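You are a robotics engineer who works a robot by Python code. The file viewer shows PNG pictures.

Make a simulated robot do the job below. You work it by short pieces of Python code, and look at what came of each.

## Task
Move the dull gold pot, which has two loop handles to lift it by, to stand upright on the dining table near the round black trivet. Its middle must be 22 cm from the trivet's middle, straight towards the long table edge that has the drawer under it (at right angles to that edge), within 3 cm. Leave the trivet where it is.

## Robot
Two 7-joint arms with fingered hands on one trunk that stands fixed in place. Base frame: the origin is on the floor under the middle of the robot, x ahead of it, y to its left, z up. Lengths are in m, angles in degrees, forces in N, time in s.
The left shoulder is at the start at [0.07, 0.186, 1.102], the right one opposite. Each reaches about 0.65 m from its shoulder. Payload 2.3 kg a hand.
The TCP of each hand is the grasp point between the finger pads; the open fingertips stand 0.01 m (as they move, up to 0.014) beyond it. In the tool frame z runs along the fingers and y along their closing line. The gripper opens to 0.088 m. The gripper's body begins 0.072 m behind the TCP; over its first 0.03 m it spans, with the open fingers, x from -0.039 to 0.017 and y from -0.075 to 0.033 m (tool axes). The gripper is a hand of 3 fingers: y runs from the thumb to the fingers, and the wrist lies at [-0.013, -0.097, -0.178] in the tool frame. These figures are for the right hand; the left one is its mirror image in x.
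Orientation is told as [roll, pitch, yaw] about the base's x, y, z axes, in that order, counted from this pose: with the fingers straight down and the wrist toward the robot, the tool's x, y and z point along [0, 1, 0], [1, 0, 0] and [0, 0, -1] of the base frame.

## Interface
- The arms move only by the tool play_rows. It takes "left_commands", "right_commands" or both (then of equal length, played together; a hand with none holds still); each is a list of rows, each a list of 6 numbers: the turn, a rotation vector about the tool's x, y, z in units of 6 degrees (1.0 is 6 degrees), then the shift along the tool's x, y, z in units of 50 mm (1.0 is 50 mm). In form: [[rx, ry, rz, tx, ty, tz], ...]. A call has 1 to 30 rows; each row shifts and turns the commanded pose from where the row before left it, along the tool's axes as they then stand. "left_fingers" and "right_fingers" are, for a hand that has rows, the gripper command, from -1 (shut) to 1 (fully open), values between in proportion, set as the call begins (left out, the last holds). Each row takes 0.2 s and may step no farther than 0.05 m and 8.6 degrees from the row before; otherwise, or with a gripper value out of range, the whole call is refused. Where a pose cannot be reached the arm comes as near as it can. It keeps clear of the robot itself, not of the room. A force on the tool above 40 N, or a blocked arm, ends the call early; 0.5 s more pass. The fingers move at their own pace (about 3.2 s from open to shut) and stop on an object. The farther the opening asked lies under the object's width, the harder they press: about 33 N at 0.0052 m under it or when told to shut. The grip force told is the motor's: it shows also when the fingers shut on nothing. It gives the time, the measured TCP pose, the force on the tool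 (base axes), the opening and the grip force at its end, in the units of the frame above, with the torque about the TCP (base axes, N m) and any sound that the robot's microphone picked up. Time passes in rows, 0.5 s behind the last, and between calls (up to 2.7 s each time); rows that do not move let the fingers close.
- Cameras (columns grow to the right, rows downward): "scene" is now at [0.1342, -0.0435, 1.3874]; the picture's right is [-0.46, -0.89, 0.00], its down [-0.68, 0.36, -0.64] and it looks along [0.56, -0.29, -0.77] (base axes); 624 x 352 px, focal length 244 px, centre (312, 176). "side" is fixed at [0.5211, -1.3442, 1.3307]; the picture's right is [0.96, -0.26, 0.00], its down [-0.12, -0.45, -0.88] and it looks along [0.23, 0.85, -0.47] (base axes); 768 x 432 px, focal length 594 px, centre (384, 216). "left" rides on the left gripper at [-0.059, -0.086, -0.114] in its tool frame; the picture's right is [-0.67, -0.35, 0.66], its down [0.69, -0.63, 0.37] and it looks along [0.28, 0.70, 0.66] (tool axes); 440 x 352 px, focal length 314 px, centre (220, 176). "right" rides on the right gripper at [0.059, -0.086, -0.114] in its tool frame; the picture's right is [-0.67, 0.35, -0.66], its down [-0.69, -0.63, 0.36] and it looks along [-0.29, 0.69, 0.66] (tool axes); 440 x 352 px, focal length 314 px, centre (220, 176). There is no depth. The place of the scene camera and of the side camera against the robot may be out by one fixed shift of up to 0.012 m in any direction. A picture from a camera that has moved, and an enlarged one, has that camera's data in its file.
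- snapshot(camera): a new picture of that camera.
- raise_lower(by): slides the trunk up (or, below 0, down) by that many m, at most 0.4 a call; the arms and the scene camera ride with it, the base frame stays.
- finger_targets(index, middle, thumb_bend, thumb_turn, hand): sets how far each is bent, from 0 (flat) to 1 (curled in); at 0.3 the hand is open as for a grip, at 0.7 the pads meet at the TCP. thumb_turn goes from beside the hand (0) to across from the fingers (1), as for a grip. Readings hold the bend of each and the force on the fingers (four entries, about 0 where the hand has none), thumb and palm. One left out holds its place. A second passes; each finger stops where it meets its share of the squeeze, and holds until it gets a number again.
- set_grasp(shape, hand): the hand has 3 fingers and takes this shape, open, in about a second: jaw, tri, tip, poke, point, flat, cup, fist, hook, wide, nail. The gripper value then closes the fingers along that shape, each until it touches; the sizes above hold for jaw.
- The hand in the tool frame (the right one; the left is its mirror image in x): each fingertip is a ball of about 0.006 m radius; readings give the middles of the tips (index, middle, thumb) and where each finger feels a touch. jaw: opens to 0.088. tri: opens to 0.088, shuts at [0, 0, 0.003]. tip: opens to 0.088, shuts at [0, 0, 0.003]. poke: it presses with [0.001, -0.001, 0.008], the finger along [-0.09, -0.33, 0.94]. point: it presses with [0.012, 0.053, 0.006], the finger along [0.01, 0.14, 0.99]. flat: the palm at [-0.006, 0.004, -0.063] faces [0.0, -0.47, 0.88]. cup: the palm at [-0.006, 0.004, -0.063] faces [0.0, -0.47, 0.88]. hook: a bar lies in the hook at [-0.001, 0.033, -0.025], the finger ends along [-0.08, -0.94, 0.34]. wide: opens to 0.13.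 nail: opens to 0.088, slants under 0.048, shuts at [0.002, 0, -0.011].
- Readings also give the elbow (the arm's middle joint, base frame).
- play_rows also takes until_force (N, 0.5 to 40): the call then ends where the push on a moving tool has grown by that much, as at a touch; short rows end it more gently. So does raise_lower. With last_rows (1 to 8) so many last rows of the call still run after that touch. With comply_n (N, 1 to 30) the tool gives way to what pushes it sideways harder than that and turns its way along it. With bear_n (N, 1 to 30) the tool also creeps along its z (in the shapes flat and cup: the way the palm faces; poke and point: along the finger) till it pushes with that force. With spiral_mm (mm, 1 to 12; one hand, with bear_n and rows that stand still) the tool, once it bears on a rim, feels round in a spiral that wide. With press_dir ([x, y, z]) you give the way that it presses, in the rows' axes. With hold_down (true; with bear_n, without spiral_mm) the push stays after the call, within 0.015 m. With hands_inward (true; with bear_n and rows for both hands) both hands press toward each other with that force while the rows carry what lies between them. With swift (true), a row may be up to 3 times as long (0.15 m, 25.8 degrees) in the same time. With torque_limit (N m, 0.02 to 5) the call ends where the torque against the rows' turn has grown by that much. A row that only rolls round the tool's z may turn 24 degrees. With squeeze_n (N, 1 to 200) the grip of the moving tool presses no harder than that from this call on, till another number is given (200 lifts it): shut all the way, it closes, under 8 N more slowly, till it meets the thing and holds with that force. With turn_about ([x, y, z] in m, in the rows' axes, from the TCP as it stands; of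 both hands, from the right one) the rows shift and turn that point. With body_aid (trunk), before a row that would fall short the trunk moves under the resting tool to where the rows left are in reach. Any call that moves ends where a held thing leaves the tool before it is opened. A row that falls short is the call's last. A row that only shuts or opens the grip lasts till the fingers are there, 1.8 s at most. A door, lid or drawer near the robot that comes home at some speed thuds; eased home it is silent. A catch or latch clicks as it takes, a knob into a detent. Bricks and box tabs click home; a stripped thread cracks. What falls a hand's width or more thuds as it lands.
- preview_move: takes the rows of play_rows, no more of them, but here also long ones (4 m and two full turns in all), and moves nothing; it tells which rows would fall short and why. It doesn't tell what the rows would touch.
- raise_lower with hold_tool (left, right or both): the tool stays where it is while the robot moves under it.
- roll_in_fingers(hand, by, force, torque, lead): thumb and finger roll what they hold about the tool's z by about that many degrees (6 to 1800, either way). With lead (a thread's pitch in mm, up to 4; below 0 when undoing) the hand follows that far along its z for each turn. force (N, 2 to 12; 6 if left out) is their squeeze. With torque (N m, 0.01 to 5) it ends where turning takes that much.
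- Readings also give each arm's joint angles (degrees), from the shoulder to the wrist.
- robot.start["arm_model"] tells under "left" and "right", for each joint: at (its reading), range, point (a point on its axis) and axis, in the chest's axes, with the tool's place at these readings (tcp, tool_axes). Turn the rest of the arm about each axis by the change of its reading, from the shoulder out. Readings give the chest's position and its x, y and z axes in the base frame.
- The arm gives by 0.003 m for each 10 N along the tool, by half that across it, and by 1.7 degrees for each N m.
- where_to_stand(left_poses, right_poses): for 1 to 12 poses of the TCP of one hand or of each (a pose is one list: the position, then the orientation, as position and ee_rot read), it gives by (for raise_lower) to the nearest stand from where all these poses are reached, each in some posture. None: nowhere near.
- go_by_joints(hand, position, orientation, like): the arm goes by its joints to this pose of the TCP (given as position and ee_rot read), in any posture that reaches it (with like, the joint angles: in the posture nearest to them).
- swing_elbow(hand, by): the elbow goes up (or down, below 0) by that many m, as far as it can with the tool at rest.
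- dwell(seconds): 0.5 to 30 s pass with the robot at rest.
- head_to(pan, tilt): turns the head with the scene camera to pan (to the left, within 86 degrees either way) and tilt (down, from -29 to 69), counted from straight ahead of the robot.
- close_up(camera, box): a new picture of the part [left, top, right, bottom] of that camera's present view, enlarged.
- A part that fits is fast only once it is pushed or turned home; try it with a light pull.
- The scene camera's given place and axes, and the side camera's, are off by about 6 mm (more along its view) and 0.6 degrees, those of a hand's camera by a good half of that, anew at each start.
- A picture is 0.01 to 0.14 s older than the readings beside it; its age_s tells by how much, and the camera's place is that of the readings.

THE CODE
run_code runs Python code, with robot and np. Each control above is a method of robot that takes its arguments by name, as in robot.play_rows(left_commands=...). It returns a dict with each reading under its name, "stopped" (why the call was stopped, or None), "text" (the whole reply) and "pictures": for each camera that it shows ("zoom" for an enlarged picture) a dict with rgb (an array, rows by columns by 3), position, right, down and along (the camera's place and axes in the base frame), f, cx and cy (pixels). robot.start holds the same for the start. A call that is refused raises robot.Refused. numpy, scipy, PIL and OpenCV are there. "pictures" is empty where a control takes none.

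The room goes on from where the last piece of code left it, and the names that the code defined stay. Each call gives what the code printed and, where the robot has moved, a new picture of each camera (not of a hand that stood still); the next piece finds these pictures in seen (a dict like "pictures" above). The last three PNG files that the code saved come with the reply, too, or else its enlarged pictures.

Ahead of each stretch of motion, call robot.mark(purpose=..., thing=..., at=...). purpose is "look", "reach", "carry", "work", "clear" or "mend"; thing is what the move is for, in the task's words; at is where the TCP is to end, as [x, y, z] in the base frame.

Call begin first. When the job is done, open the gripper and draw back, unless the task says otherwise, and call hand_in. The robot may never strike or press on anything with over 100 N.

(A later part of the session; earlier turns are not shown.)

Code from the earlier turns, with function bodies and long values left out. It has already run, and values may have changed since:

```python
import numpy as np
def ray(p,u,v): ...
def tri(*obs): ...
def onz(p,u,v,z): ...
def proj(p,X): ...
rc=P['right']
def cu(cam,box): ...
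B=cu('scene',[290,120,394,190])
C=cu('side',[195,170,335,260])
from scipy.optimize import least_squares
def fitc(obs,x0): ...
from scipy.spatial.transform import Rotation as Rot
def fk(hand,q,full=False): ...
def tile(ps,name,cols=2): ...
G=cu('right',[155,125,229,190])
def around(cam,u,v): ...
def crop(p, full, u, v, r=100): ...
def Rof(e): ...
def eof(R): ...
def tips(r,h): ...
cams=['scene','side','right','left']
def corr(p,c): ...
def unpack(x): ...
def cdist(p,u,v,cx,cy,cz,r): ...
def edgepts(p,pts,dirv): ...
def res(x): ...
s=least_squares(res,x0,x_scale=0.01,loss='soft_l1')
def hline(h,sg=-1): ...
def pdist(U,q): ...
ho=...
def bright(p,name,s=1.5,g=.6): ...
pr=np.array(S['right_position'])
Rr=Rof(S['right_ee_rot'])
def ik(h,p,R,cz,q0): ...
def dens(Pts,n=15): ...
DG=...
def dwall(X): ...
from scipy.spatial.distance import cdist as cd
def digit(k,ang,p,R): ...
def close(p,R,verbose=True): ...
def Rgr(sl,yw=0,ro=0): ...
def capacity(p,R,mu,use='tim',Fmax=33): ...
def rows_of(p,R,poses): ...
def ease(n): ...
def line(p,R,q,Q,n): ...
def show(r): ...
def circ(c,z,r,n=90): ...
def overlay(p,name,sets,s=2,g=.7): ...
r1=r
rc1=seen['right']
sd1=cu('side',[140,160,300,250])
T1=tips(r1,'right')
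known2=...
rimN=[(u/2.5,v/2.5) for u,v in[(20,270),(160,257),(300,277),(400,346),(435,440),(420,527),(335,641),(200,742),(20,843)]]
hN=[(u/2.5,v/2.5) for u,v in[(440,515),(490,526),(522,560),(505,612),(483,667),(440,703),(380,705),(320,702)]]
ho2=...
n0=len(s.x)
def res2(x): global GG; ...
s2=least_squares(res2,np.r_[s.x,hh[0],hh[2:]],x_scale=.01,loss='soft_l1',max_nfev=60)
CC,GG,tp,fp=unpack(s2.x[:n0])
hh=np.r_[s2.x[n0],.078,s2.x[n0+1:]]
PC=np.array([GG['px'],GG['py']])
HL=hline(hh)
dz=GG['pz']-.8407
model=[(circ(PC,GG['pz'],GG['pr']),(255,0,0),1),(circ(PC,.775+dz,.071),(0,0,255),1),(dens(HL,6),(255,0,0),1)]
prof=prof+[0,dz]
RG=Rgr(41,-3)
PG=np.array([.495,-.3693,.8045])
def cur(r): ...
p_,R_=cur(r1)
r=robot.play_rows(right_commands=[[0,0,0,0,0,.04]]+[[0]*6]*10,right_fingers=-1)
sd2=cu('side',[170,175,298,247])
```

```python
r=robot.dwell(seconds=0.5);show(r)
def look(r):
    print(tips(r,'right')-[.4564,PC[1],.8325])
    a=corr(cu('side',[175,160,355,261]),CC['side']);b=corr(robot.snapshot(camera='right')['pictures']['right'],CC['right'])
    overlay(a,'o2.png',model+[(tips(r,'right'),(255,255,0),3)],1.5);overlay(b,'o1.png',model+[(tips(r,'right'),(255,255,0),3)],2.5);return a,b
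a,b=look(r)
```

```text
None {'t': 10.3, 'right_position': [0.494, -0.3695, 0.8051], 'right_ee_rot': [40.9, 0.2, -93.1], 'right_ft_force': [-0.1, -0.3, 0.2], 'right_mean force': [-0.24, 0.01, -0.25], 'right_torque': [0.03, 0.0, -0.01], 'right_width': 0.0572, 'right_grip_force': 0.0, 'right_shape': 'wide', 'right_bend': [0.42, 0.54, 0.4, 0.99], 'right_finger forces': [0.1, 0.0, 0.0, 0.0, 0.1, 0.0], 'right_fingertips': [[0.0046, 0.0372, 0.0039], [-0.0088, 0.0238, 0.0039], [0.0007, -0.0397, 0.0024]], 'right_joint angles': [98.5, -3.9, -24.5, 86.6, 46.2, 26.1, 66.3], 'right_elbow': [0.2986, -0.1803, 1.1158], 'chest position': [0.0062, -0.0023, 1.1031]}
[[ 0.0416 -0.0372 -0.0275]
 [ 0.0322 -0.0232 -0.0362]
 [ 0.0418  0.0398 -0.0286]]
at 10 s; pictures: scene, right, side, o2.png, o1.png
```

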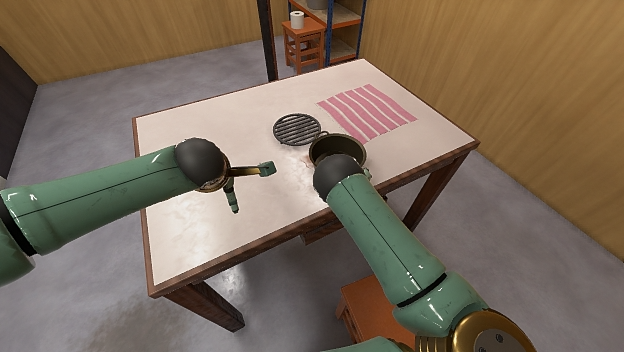

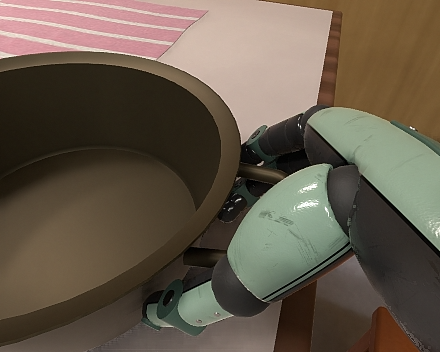

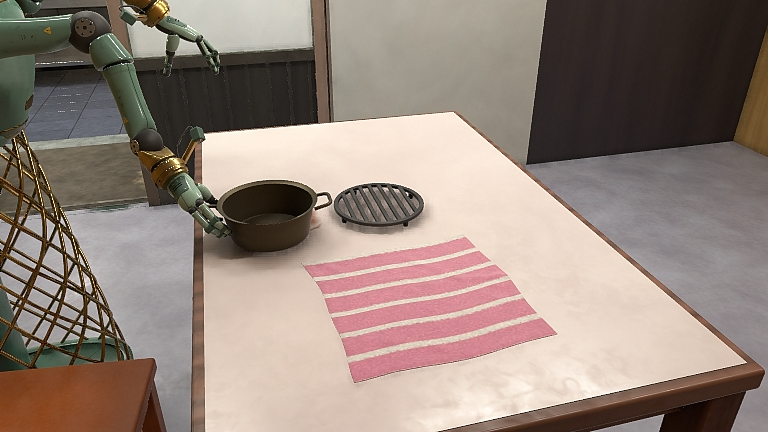

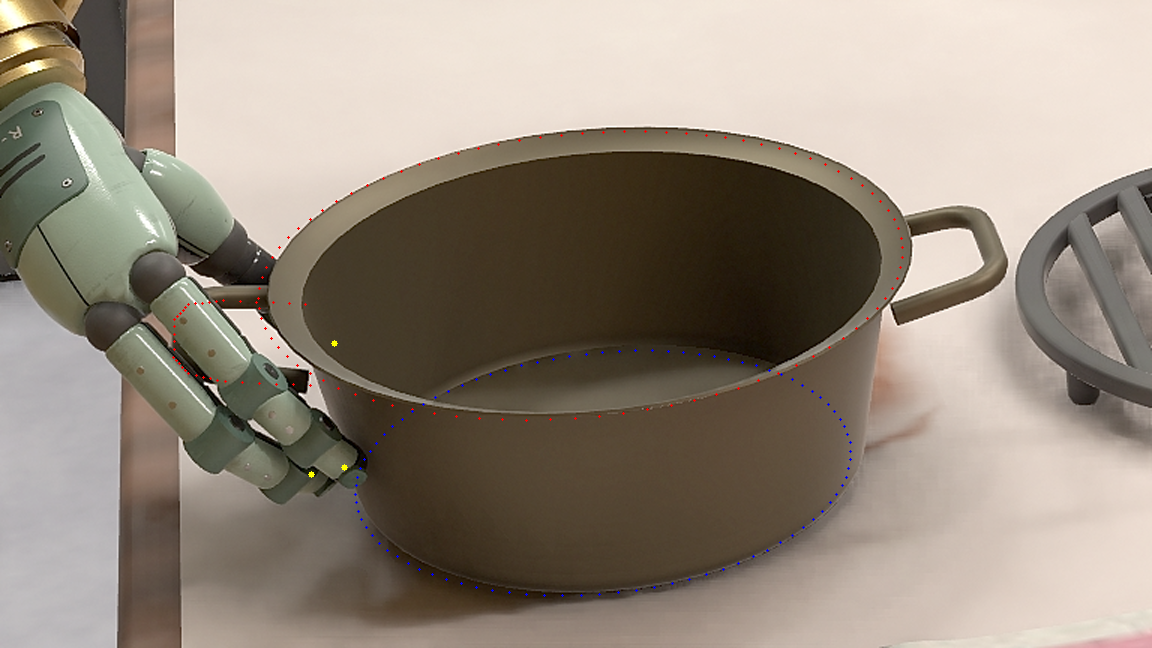

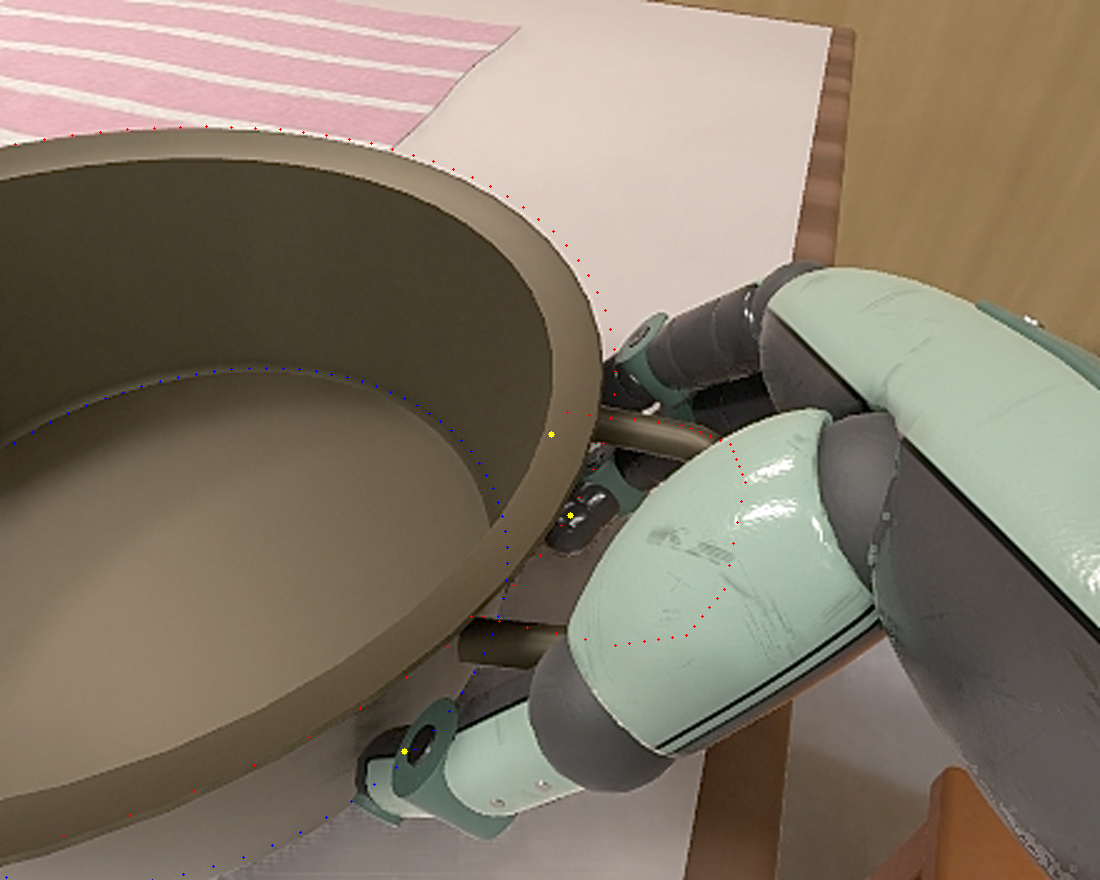

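```python
r=robot.dwell(seconds=0.8);show(r)
a,b=look(r)
```

```text
None {'t': 12.3, 'right_position': [0.4939, -0.3694, 0.8049], 'right_ee_rot': [40.9, 0.1, -93.1], 'right_ft_force': [-0.4, -0.2, 0.2], 'right_mean force': [-0.05, -0.14, 0.38], 'right_torque': [0.0, -0.02, -0.02], 'right_width': 0.0073, 'right_grip_force': 18.0, 'right_shape': 'wide', 'right_bend': [0.71, 0.75, 0.65, 1.0], 'right_finger forces': [0.0, 0.1, 0.0, 0.1, 0.5, 0.0], 'right_fingertips': [[0.0042, 0.0059, -0.0006], [-0.0082, -0.0087, -0.0011], [0.0015, -0.0011, -0.0029]], 'right_touch': [None, None, [0.0088, -0.0167, -0.0238]], 'right_joint angles': [98.5, -3.9, -24.5, 86.7, 46.3, 26.1, 66.3], 'right_elbow': [0.2986, -0.1803, 1.1158], 'chest position': [0.0062, -0.0023, 1.1031]}
[[ 0.04   -0.0057 -0.0244]
 [ 0.0311  0.0094 -0.0321]
 [ 0.0368  0.0015 -0.0244]]
at 12 s; pictures: scene, right, side, o2.png, o1.png
```

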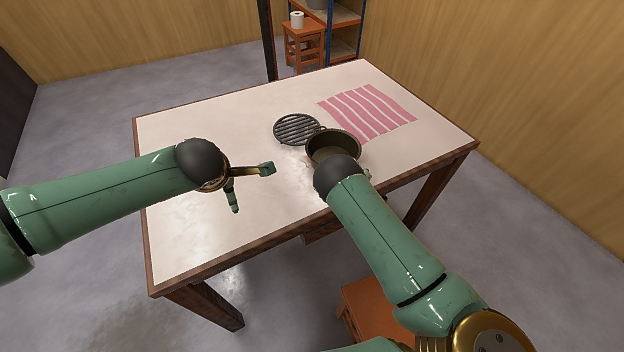

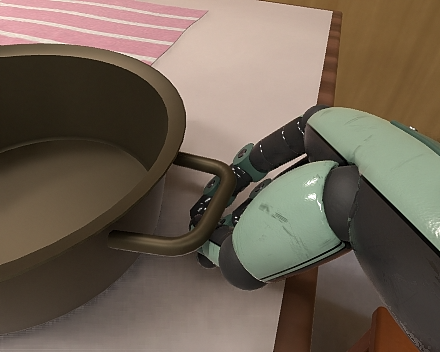

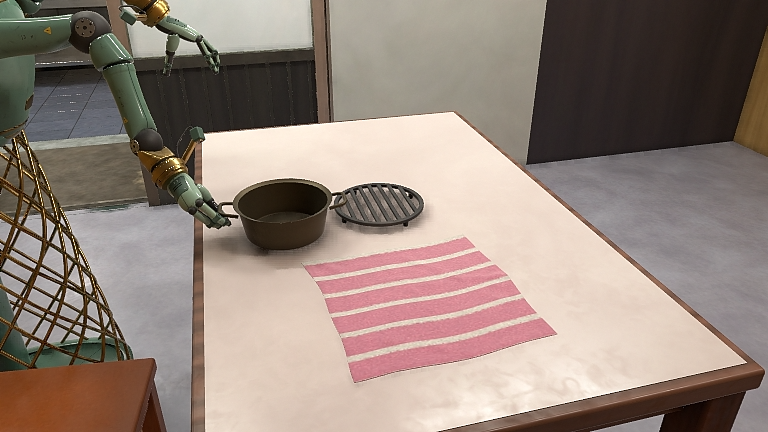

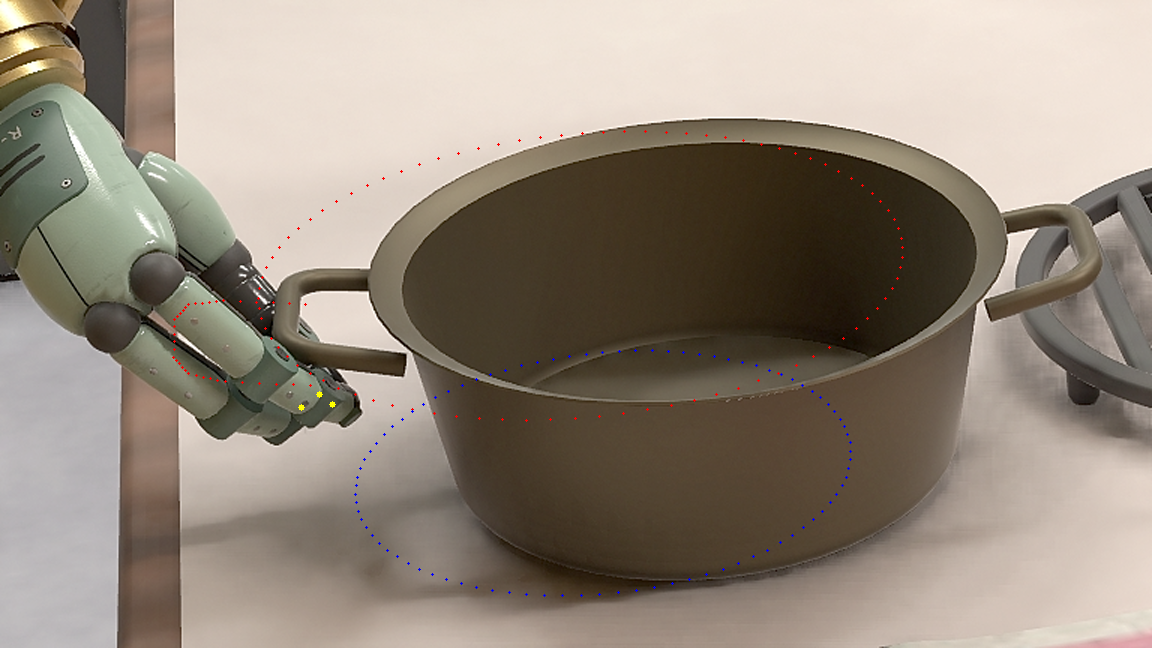

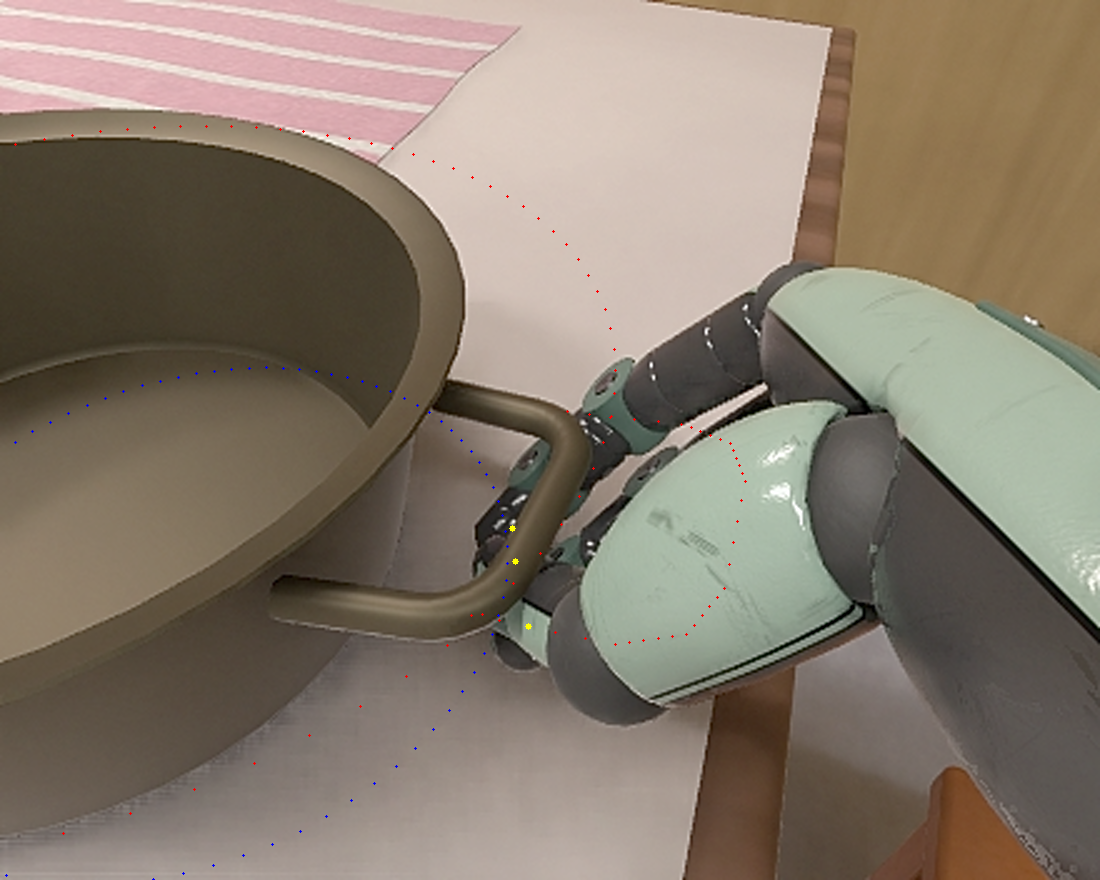

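```python
r3=r;a3,b3=a,b;PC0=PC.copy()
def fitpot(obs_rim,obs_h,x0):
    def f(x):
        GG['px'],GG['py']=x[:2];h=hh.copy();h[0]=x[2];o=[]
        for p,sx,qs in obs_rim:o+=[cdist(p,u/sx,v/sx,x[0],x[1],GG['pz'],GG['pr']) for u,v in qs]
        for p,sx,sg,qs in obs_h:
            U=proj(p,hline(h,sg));o+=[pdist(U,np.array(q)/sx) for q in qs]
        return o
    s_=least_squares(f,x0,x_scale=.01);f(s_.x);print(s_.x,np.round(s_.fun,1));return s_.x
x=fitpot([(a3,1.5,[(369,285),(720,119),(1007,235),(660,403),(500,163),(900,147)]),(b3,2.5,[(120,109),(380,162),(465,300),(400,458),(200,615),(20,698)])],
         [(a3,1.5,-1,[(340,279),(289,305),(350,357)]),(a3,1.5,1,[(1025,218),(1083,240),(1030,296)]),(b3,2.5,-1,[(490,407),(548,505),(350,607)])],[.6,-.368,0])
PC=x[:2].copy();hh[0]=x[2];HL=hline(hh);HLd=dens(HL,30);print(HL)
p3,R3=cur(r3);tc=p3+R3@np.array(r3['right_touch'][2]);print('touch',tc,'dist to handle axis',np.linalg.norm(HLd-tc,axis=1).min())
def ontool(p,u,v,xt,pt,Rt):
    o,d=ray(p,u,v);o=Rt.T@(o-pt);d=Rt.T@d;return o+d*(xt-o[0])/d[0]
q=corr(sd2,CC['side'])
print('A idx',[ontool(q,u/1.5,v/1.5,xt,p3,R3) for u,v,xt in[(266,255,.009),(401,407,.0075),(481,477,.0062),(535,512,.0054)]])
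print('A mid',[ontool(q,u/1.5,v/1.5,-.009,p3,R3) for u,v in[(203,325),(341,487),(441,547),(485,548)]])
print('A thumb',[ontool(b3,u/2.5,v/2.5,xt,p3,R3) for u,v,xt in[(602,715,.003),(440,778,.001),(385,785,0)]],'disc',ontool(b3,418/2.5,750/2.5,.009,p3,R3),'iPIP disc',ontool(b3,640/2.5,338/2.5,.0145,p3,R3))
print('C idx',[ontool(a3,u/1.5,v/1.5,xt,p3,R3) for u,v,xt in[(157,279,.009),(265,371,.0075),(315,400,.0062)]],[ontool(b3,u/2.5,v/2.5,xt,p3,R3) for u,v,xt in[(607,383,.0145),(530,465,.0125)]])
print('C thumb',ontool(b3,622/2.5,652/2.5,.003,p3,R3))
q=corr(rc,CC['right'])
print('open thumb',[ontool(q,u,v,xt,pr,Rr) for u,v,xt in[(238,279,.003),(178,313,.001),(165,301,.009)]],'iPIP disc',ontool(q,256,136,.0145,pr,Rr))
```

```text
[ 0.5995 -0.3686 -0.0661] [-1.2  0.3  2.1 -0.4 -2.3 -2.1 -0.2  2.   0.2  2.5  2.4  1.8  1.3  3.1  1.1  0.8  0.4  0.7  0.5  0.8  0.4]
[[ 0.5234 -0.3387  0.8247]
 [ 0.5012 -0.3372  0.8289]
 [ 0.4917 -0.3404  0.8307]
 [ 0.4872 -0.3495  0.8315]
 [ 0.4856 -0.3728  0.8315]
 [ 0.4889 -0.3824  0.8307]
 [ 0.4979 -0.3869  0.8289]
 [ 0.5201 -0.3883  0.8247]]
touch [ 0.4859 -0.3523  0.8287] dist to handle axis 0.003019433182554971
A idx [array([ 0.009 ,  0.0227, -0.0662]), array([ 0.0075,  0.0377, -0.031 ]), array([ 0.0062,  0.038 , -0.0098]), array([0.0054, 0.0336, 0.0046])]
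A mid [array([-0.009 ,  0.0255, -0.0656]), array([-0.009 ,  0.047 , -0.0306]), array([-0.009 ,  0.0413, -0.0061]), array([-0.009 ,  0.0289,  0.0047])]
A thumb [array([ 0.003 , -0.0414, -0.0454]), array([ 0.001 , -0.0455, -0.0125]), array([ 0.    , -0.0447,  0.0048])] disc [ 0.009  -0.0468 -0.0185] iPIP disc [ 0.0145  0.034  -0.0333]
C idx [array([ 0.009 ,  0.0232, -0.0662]), array([ 0.0075,  0.0243, -0.0273]), array([ 0.0062,  0.0158, -0.0085])] [array([ 0.0145,  0.022 , -0.0296]), array([ 0.0125,  0.0103, -0.0124])]
C thumb [ 0.003  -0.0324 -0.045 ]
open thumb [array([ 0.003 , -0.0332, -0.0373]), array([ 0.001 , -0.0415, -0.0071]), array([ 0.009 , -0.0418, -0.009 ])] iPIP disc [ 0.0145  0.0452 -0.0263]
at 12 s; pictures: none, as the robot has not moved
```

```python
q=corr(sd2,CC['side']);p2=np.array([0.4938,-0.3691,0.806]);R2=Rof([41.1,.3,-93.2])
oi=[ontool(q,u/1.5,v/1.5,xt,p2,R2) for u,v,xt in[(345,402,.0075),(412,496,.0062)]]
om=[ontool(q,u/1.5,v/1.5,-.009,p2,R2) for u,v in[(257,467),(350,563)]]
ot=[ontool(corr(rc1,CC['right']),u,v,xt,*cur(r1)) for u,v,xt in[(252,296,.003),(175,342,.001)]]
print(oi,om,ot)
KF={'t':[[[.005,-.022,-.076],ot[0],ot[1],[.0002,-.071,-.0131]],[[.005,-.022,-.076],[.003,-.0414,-.0454],[.001,-.045,-.014],[0,-.041,.003]],[[.005,-.022,-.076],[.003,-.0324,-.045],[.0015,-.016,-.016],[.001,-.003,-.001]]],
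    'i':[[[.009,.023,-.066],oi[0],oi[1],[.0055,.0701,-.012]],[[.009,.023,-.066],[.0075,.0365,-.031],[.0062,.038,-.0098],[.0054,.0358,.0037]],[[.009,.023,-.066],[.0075,.023,-.028],[.0062,.0135,-.010],[.005,.005,.001]]],
    'm':[[[-.009,.026,-.066],om[0],om[1],[-.0093,.0709,-.0105]],[[-.009,.026,-.066],[-.009,.047,-.0306],[-.009,.0413,-.0061],[-.009,.031,.003]],[[-.009,.026,-.066],[-.009,.027,-.025],[-.009,.007,-.007],[-.0085,-.0087,-.001]]]}
def digit2(k,t,p,R):
    K=np.array(KF[k],float);Jn=K[0]+(K[1]-K[0])*t if t<1 else K[1]+(K[2]-K[1])*(t-1)
    G_=dens(np.c_[Jn,DG[k][:,3]]);return p+G_[:,:3]@R.T,G_[:,3],G_[:,:3]
def potf():
    Rz=Rot.from_euler('z',hh[0]).as_matrix();return np.r_[PC,.8315]-Rz[:,0]*.1134,Rz
def close2(p,R):
    o,Rz=potf()
    for k in DG:
        for t in np.arange(0,2.01,.01):
            X,r_,Xt=digit2(k,t,p,R);dm=cd(X,HLd)-r_[:,None]-.0035
            if dm.min()<-.0008:break
        i,j=np.unravel_index(dm.argmin(),dm.shape);w,rm=dwall(X);n=HLd[j]-X[i];n/=np.linalg.norm(n)
        print(' ',k,'t %.2f'%t,'at',Rz.T@(HLd[j]-o),'n',np.round(Rz.T@n,2),'z %.3f'%Xt[i,2],'tipgap %.4f rimgap %.4f'%((w-r_)[-8:].min(),(rm-r_).min()),'tip',Rz.T@(X[-1]-o))
o,Rz=potf()
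for sl,dx,dzz in[(15,.032,-.032),(18,.034,-.034),(21,.034,-.032),(21,.035,-.036),(25,.034,-.03)]:
    print(sl,dx,dzz);close2(o+Rz@[dx,-.002,dzz],Rgr(sl,np.degrees(hh[0])-3))
```

```text
[array([ 0.0075,  0.053 , -0.0433]), array([ 0.0062,  0.066 , -0.0254])] [array([-0.009 ,  0.0634, -0.0493]), array([-0.009 ,  0.073 , -0.0266])] [array([ 0.003 , -0.0454, -0.0518]), array([ 0.001 , -0.0566, -0.0211])]
15 0.032 -0.032
  t t 1.25 at [ 0.0285  0.0249 -0.0055] n [-0.02 -1.   -0.06] z -0.028 tipgap 0.0019 rimgap -0.0045 tip [ 0.0344  0.0294 -0.0339]
  i t 1.29 at [ 0.0308 -0.0249 -0.0059] n [-0.01  1.    0.08] z -0.024 tipgap 0.0006 rimgap -0.0047 tip [ 0.0364 -0.0291 -0.0335]
  m t 1.59 at [ 0.0132 -0.0249 -0.0026] n [ 0.09  0.96 -0.27] z -0.036 tipgap 0.0088 rimgap 0.0112 tip [ 0.0234 -0.0091 -0.0349]
18 0.034 -0.034
  t t 1.25 at [ 0.0285  0.0249 -0.0055] n [-0.02 -1.   -0.05] z -0.030 tipgap 0.0003 rimgap -0.0040 tip [ 0.0365  0.0294 -0.0358]
  i t 1.29 at [ 0.0308 -0.0249 -0.0059] n [-0.    1.   -0.01] z -0.027 tipgap -0.0010 rimgap -0.0046 tip [ 0.0385 -0.0291 -0.0351]
  m t 1.54 at [ 0.0132 -0.0249 -0.0026] n [ 0.14  0.96 -0.25] z -0.039 tipgap 0.0074 rimgap 0.0119 tip [ 0.0255 -0.0111 -0.0375]
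21 0.034 -0.032
  t t 1.26 at [ 0.0278  0.0249 -0.0053] n [-0.01 -1.    0.01] z -0.028 tipgap -0.0003 rimgap -0.0025 tip [ 0.0366  0.029  -0.0337]
  i t 1.28 at [ 0.03   -0.0249 -0.0058] n [-0.02  0.99  0.1 ] z -0.024 tipgap -0.0013 rimgap -0.0029 tip [ 0.0386 -0.0295 -0.0329]
  m t 1.57 at [ 0.0132 -0.0249 -0.0026] n [ 0.22  0.97 -0.07] z -0.036 tipgap 0.0067 rimgap 0.0133 tip [ 0.0257 -0.0099 -0.0358]
21 0.035 -0.036
  t t 1.25 at [ 0.0278  0.0249 -0.0053] n [ 0.01 -1.   -0.01] z -0.032 tipgap -0.0003 rimgap -0.0025 tip [ 0.0376  0.0294 -0.0378]
  i t 1.26 at [ 0.0285 -0.0249 -0.0055] n [-0.02  0.96 -0.29] z -0.033 tipgap -0.0012 rimgap -0.0031 tip [ 0.0396 -0.0301 -0.0369]
  m t 1.49 at [ 0.0132 -0.0249 -0.0026] n [ 0.32  0.92 -0.21] z -0.041 tipgap 0.0071 rimgap 0.0137 tip [ 0.0266 -0.0131 -0.0401]
25 0.034 -0.03
  t t 1.27 at [ 0.0262  0.0249 -0.005 ] n [ 0.02 -1.   -0.08] z -0.028 tipgap -0.0009 rimgap -0.0005 tip [ 0.0367  0.0286 -0.0316]
  i t 1.27 at [ 0.0293 -0.0249 -0.0056] n [0.03 1.   0.07] z -0.023 tipgap -0.0017 rimgap -0.0008 tip [ 0.0386 -0.0298 -0.0305]
  m t 1.61 at [ 0.0126 -0.0246 -0.0024] n [ 0.35  0.93 -0.08] z -0.036 tipgap 0.0060 rimgap 0.0151 tip [ 0.026  -0.0084 -0.0342]
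at 12 s; pictures: none, as the robot has not moved
```

```python
for sl,dx,dzz,yw in[(22,.0305,-.032,-2),(24,.031,-.032,-2),(24,.030,-.029,-2),(26,.0315,-.032,-2)]:
    print(sl,dx,dzz);close2(o+Rz@[dx,-.002,dzz],Rgr(sl,np.degrees(hh[0])+yw))
PG=o+Rz@[.0307,-.0015,-.031];RG=Rgr(24,np.degrees(hh[0])-2);print(PG,eof(RG))
PB=p3+[-.006,.002,-.001]
path=line(p3,R3,PB,R3,3)+line(PB,R3,PG,RG,8)
TG=np.array([GG['tx']-.22,GG['ty']]);mv=np.r_[TG-PC,0];print(TG,mv)
RL=Rgr(32,np.degrees(hh[0])-2)
full=path+line(PG,RG,PG+[0,0,.03],RL,3)+line(PG+[0,0,.03],RL,PG+mv+[0,0,.03],RL,3)+line(PG+mv+[0,0,.03],RL,PG+mv,RG,3)
print(robot.preview_move(right_commands=rows_of(p3,R3,full))['text'])
for t in(0,.5):
    print([round(min(min((cd(X,HLd)-r_[:,None]-.0035).min(),(np.minimum(*dwall(X))-r_).min()) for X,r_,_ in[digit2(k,t,p,R) for k in DG]),4).item() for p,R in path])
```

```text
22 0.0305 -0.032
  t t 1.25 at [ 0.0224  0.0249 -0.0043] n [-0.01 -1.   -0.07] z -0.030 tipgap 0.0036 rimgap 0.0019 tip [ 0.0326  0.0294 -0.0338]
  i t 1.28 at [ 0.0262 -0.0249 -0.005 ] n [-0.02  1.    0.04] z -0.026 tipgap 0.0014 rimgap 0.0004 tip [ 0.0356 -0.0294 -0.0327]
  m t 1.67 at [ 0.0103 -0.0237 -0.002 ] n [ 0.36  0.91 -0.19] z -0.038 tipgap 0.0095 rimgap 0.0164 tip [ 0.0224 -0.0061 -0.0355]
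24 0.031 -0.032
  t t 1.25 at [ 0.0216  0.0249 -0.0042] n [-0.04 -1.   -0.03] z -0.030 tipgap 0.0030 rimgap 0.0027 tip [ 0.0331  0.0294 -0.0337]
  i t 1.28 at [ 0.0262 -0.0249 -0.005 ] n [0.03 1.   0.05] z -0.026 tipgap 0.0009 rimgap 0.0012 tip [ 0.0361 -0.0294 -0.0325]
  m t 1.68 at [ 0.0097 -0.0234 -0.0019] n [ 0.35  0.93 -0.1 ] z -0.038 tipgap 0.0089 rimgap 0.0171 tip [ 0.0231 -0.0057 -0.0358]
24 0.03 -0.029
  t t 1.26 at [ 0.0224  0.0249 -0.0043] n [-0.02 -1.    0.06] z -0.026 tipgap 0.0033 rimgap 0.0028 tip [ 0.0321  0.0291 -0.0307]
  i t 1.28 at [ 0.0262 -0.0249 -0.005 ] n [0.03 1.   0.02] z -0.023 tipgap 0.0013 rimgap 0.0015 tip [ 0.0351 -0.0294 -0.0295]
  m t 1.71 at [ 0.01   -0.0235 -0.0019] n [ 0.37  0.92 -0.13] z -0.035 tipgap 0.0093 rimgap 0.0169 tip [ 0.0221 -0.0045 -0.0327]
26 0.0315 -0.032
  t t 1.25 at [ 0.0216  0.0249 -0.0042] n [ 0.   -1.    0.01] z -0.030 tipgap 0.0025 rimgap 0.0035 tip [ 0.0337  0.0294 -0.0337]
  i t 1.28 at [ 0.0255 -0.0249 -0.0049] n [-0.01  1.    0.08] z -0.026 tipgap 0.0004 rimgap 0.0020 tip [ 0.0366 -0.0294 -0.0323]
  m t 1.68 at [ 0.0094 -0.0233 -0.0018] n [ 0.37  0.93 -0.  ] z -0.038 tipgap 0.0084 rimgap 0.0179 tip [ 0.0237 -0.0057 -0.036 ]
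[ 0.5169 -0.3647  0.8005] [ 24.       0.     -95.7868]
[ 0.5709 -0.3298] [-0.0287  0.0389  0.    ]
every row is in reach
right fingertips at the last pose, as now bent (base frame): [[0.493, -0.331, 0.802], [0.482, -0.315, 0.797], [0.489, -0.324, 0.803]]
[0.0177, 0.0197, 0.0213, 0.0195, 0.0173, 0.0151, 0.0136, 0.0124, 0.0116, 0.0111, 0.0082]
[0.013, 0.0151, 0.0167, 0.015, 0.0128, 0.0106, 0.0091, 0.0077, 0.0072, 0.0078, 0.0059]
at 12 s; pictures: scene, side
```

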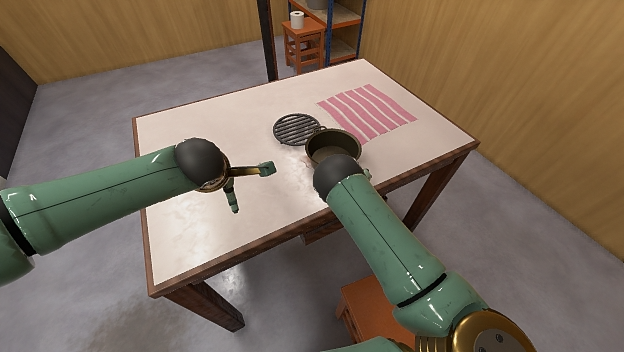

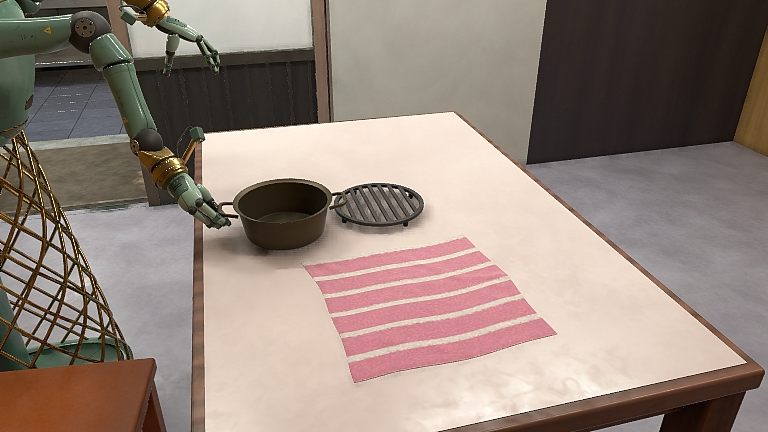

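```python
robot.mark(purpose='mend',thing="the dull gold pot's near loop handle",at=[float(v) for v in PG])
r=robot.play_rows(right_commands=rows_of(p3,R3,line(p3,R3,PB,R3,3))+[[0]*6]*9,right_fingers=.48);show(r)
if r['right_width']>.078 and not r['stopped']:
    p_,R_=cur(r)
    r=robot.play_rows(right_commands=rows_of(p_,R_,line(p_,R_,PG,RG,7)));show(r)
def mk():return [(circ(PC,GG['pz'],GG['pr']),(255,0,0),1),(circ(PC,.775+dz,.071),(0,0,255),1),(dens(HL,6),(255,0,0),1)]
model=mk();a,b=look(r);close2(*cur(r))
```

```text
None {'t': 14.9, 'right_position': [0.4889, -0.3665, 0.8029], 'right_ee_rot': [40.9, 0.2, -93.1], 'right_ft_force': [-0.2, -0.2, 0.7], 'right_mean force': [0.22, 0.01, 0.11], 'right_torque': [-0.02, 0.0, 0.01], 'right_width': 0.0959, 'right_grip_force': 0.0, 'right_shape': 'wide', 'right_bend': [0.27, 0.28, 0.19, 0.98], 'right_finger forces': [0.1, 0.0, 0.0, 0.0, 0.0, 0.1], 'right_fingertips': [[0.0042, 0.0541, 0.0004], [-0.0087, 0.054, 0.0019], [-0.0004, -0.0542, -0.0018]], 'right_joint angles': [99.0, -3.9, -23.5, 88.8, 44.9, 28.0, 67.5], 'right_elbow': [0.2975, -0.1779, 1.1146], "right joints allow a turn about the tool's z of": [20.0, -360.0], 'chest position': [0.0062, -0.0023, 1.1031]}
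None {'t': 16.7, 'right_position': [0.5155, -0.3662, 0.8016], 'right_ee_rot': [24.3, -0.2, -95.4], 'right_ft_force': [0.2, -0.2, 0.0], 'right_torque': [0.01, -0.01, 0.01], 'right_width': 0.0959, 'right_grip_force': 0.0, 'right_shape': 'wide', 'right_bend': [0.27, 0.28, 0.19, 0.98], 'right_finger forces': [0.1, 0.0, 0.0, 0.1, 0.0, 0.1], 'right_fingertips': [[0.0042, 0.0541, 0.0004], [-0.0087, 0.054, 0.0019], [-0.0004, -0.0542, -0.0018]], 'right_joint angles': [76.0, -18.8, -75.8, 63.0, 64.5, -28.7, 78.1], 'right_elbow': [0.2844, -0.1346, 1.0458], "right joints allow a turn about the tool's z of": [30.0, -10.0], 'chest position': [0.0065, -0.002, 1.1031]}
[[ 0.058  -0.0518 -0.0293]
 [ 0.0469 -0.0507 -0.036 ]
 [ 0.0631  0.0565 -0.0296]]
  t t 1.20 at [ 0.0209  0.0249 -0.004 ] n [ 0. -1.  0.] z -0.028 tipgap 0.0046 rimgap 0.0039 tip [ 0.0314  0.0302 -0.0319]
  i t 1.34 at [ 0.0255 -0.0249 -0.0049] n [-0.01  0.99  0.13] z -0.023 tipgap 0.0015 rimgap 0.0023 tip [ 0.0346 -0.0286 -0.0302]
  m t 1.79 at [ 0.0097 -0.0234 -0.0019] n [ 0.37  0.93 -0.  ] z -0.035 tipgap 0.0099 rimgap 0.0177 tip [ 0.0215 -0.0025 -0.0333]
at 17 s; pictures: scene, right, side, o2.png, o1.png
```

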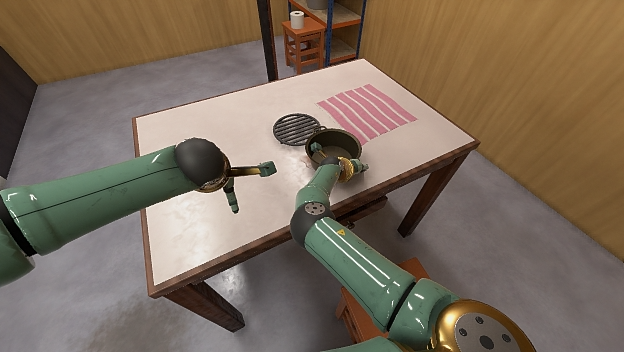

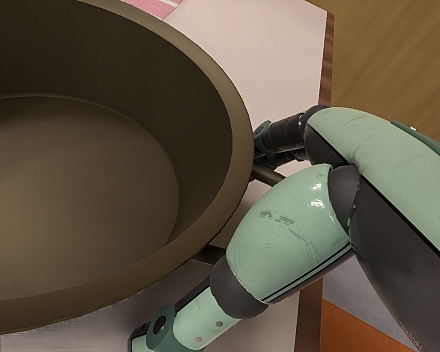

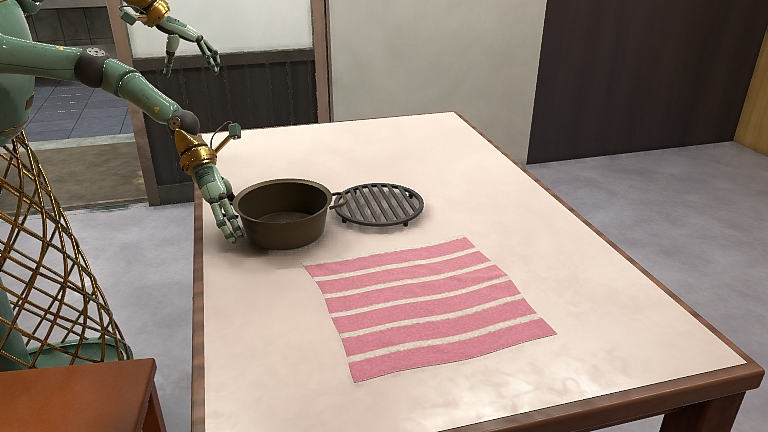

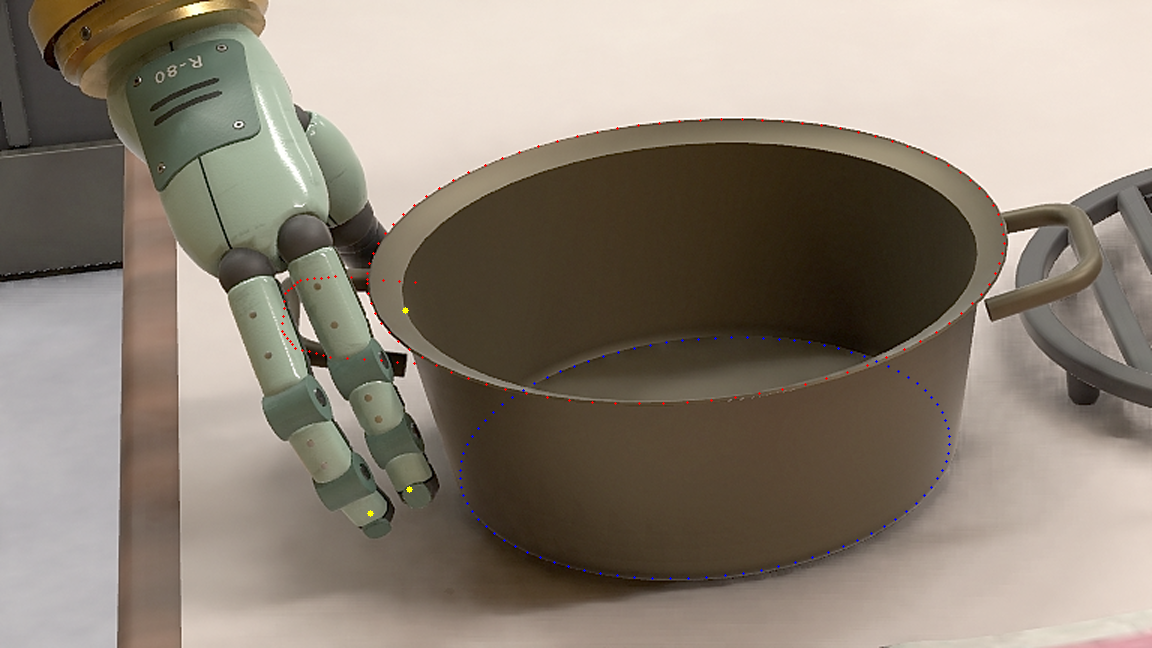

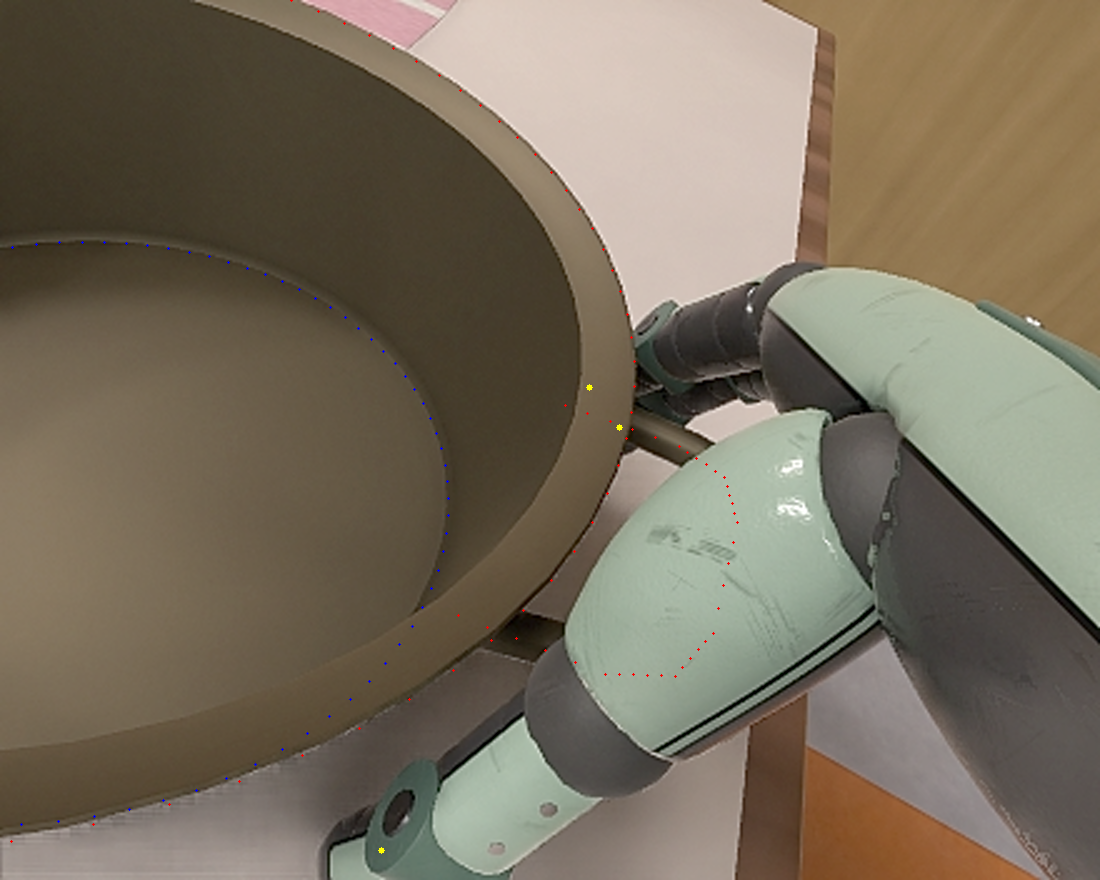

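```python
p_,R_=cur(r)
r=robot.play_rows(right_commands=rows_of(p_,R_,[(p_+[.001,.0012,-.001],R_)])+[[0]*6]*12,right_fingers=-.55);show(r)
a,b=look(r)
```

```text
None {'t': 20.5, 'right_position': [0.5171, -0.3626, 0.8], 'right_ee_rot': [24.3, -0.3, -95.4], 'right_ft_force': [0.6, -1.0, 0.6], 'right_mean force': [-0.07, -0.04, -0.02], 'right_torque': [-0.09, 0.03, 0.02], 'right_width': 0.0299, 'right_grip_force': 3.0, 'right_shape': 'wide', 'right_bend': [0.6, 0.62, 0.55, 1.0], 'right_finger forces': [4.0, 0.0, 0.1, 0.0, 4.1, 0.0], 'right_fingertips': [[0.0052, 0.0173, 0.0025], [-0.0086, 0.0156, 0.0027], [-0.0005, -0.0262, 0.0023]], 'right_touch': [[0.0071, 0.0256, -0.031], None, [0.0013, -0.0285, -0.0371]], 'right_joint angles': [75.6, -18.9, -76.2, 62.6, 64.0, -29.0, 79.1], 'right_elbow': [0.2858, -0.1314, 1.0421], "right joints allow a turn about the tool's z of": [30.0, -10.0], 'chest position': [0.0071, -0.0016, 1.1026]}
[[ 0.0648 -0.0117 -0.0325]
 [ 0.0525 -0.0089 -0.0384]
 [ 0.0637  0.0321 -0.0349]]
at 21 s; pictures: scene, right, side, o2.png, o1.png
```

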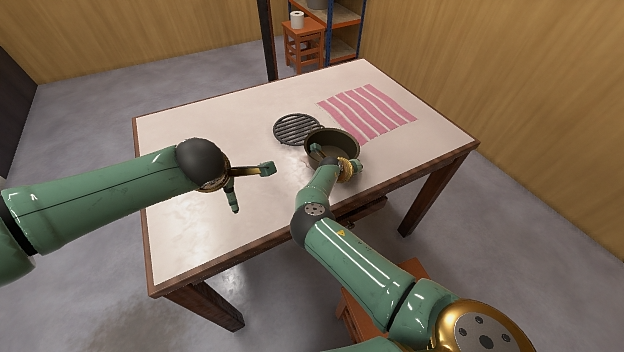

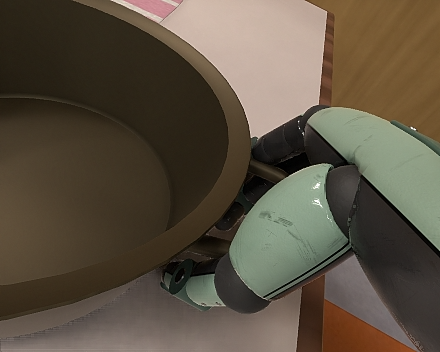

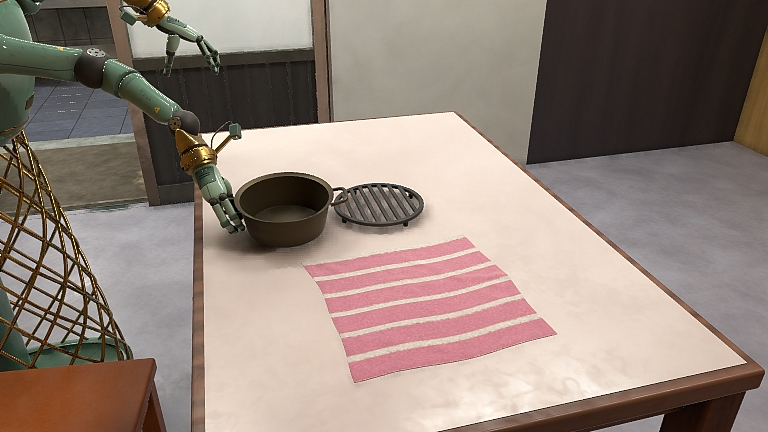

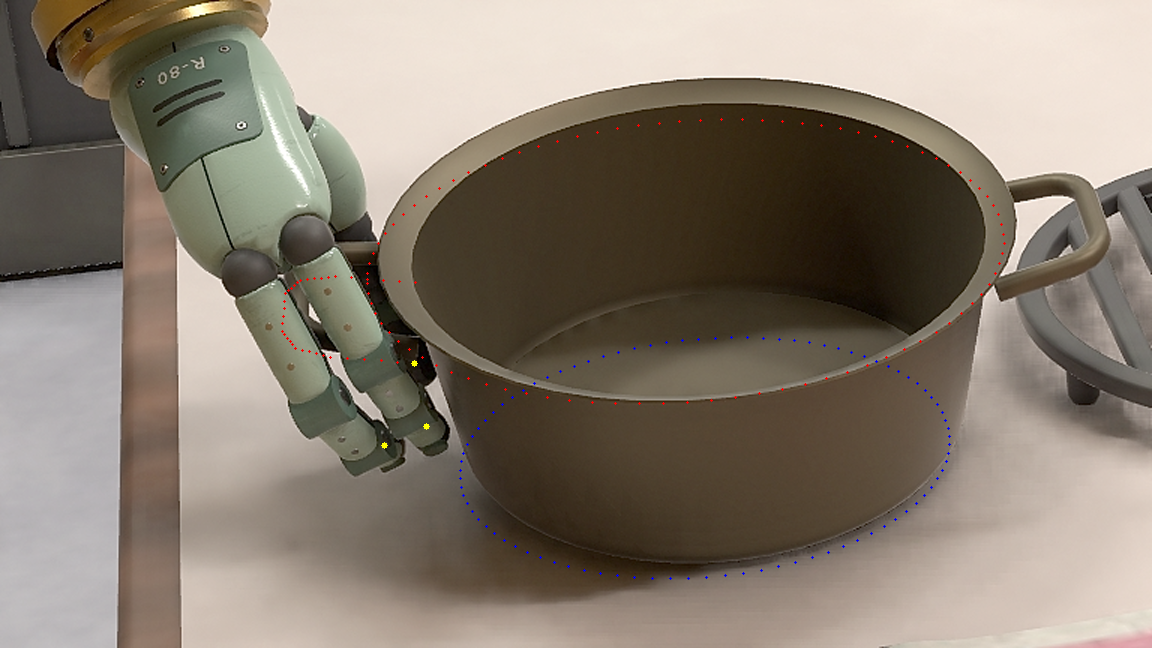

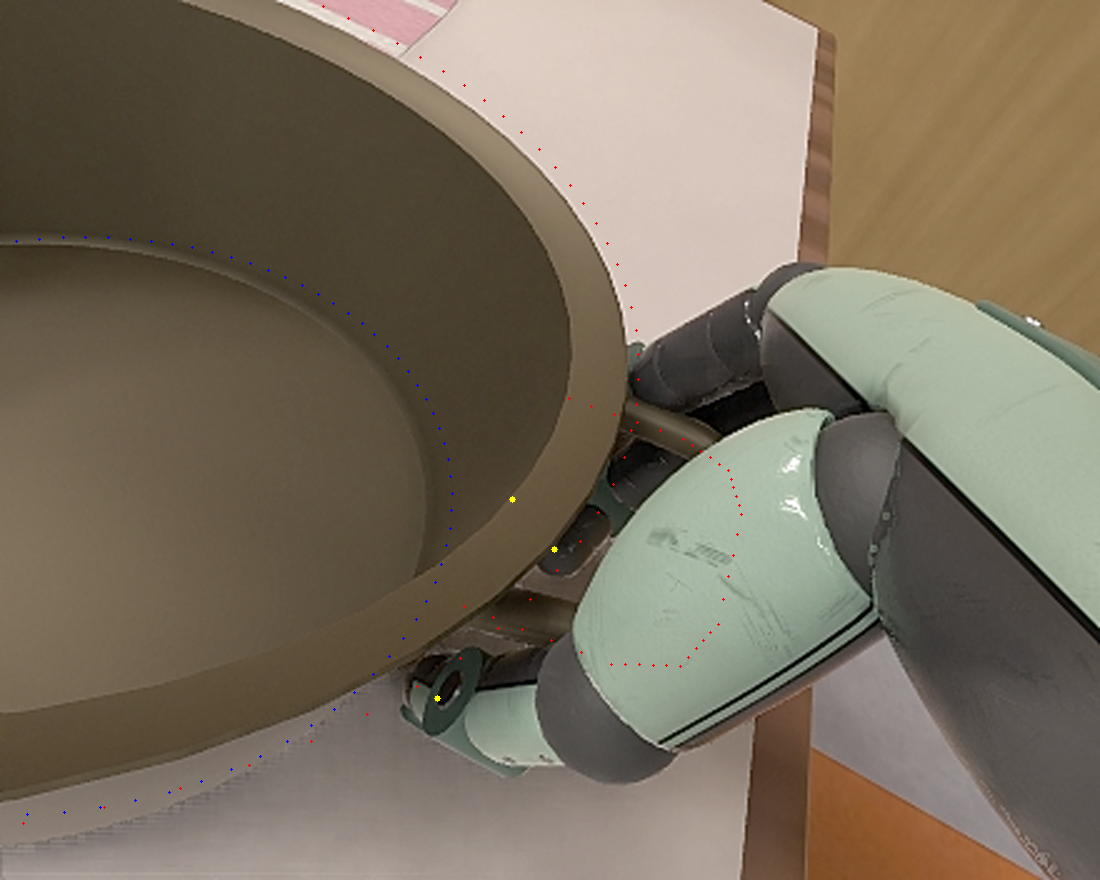

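```python
r=robot.play_rows(right_commands=[[0]*6]*4,right_fingers=-.70);show(r)
a,b=look(r)
```

```text
None {'t': 22.0, 'right_position': [0.5178, -0.3632, 0.7996], 'right_ee_rot': [24.3, -0.3, -95.4], 'right_ft_force': [-0.1, 0.2, 0.7], 'right_mean force': [0.23, -0.26, 0.08], 'right_torque': [-0.09, 0.0, 0.03], 'right_width': 0.0215, 'right_grip_force': 24.0, 'right_shape': 'wide', 'right_bend': [0.7, 0.71, 0.6, 1.0], 'right_finger forces': [33.0, 0.0, 0.1, 0.0, 33.8, 0.0], 'right_fingertips': [[0.0026, 0.0107, -0.0001], [-0.0082, 0.0063, -0.0012], [0.0003, -0.0104, -0.0018]], 'right_touch': [[0.0039, 0.0269, -0.0305], None, [0.0026, -0.0271, -0.0393]], 'right_joint angles': [75.5, -19.0, -76.2, 62.5, 64.0, -29.0, 79.2], 'right_elbow': [0.2858, -0.1314, 1.0421], "right joints allow a turn about the tool's z of": [30.0, -10.0], 'chest position': [0.0069, -0.0013, 1.1026]}
[[ 0.0627 -0.0054 -0.0317]
 [ 0.0529 -0.0001 -0.0351]
 [ 0.0619  0.0159 -0.0312]]
at 22 s; pictures: scene, right, side, o2.png, o1.png
```

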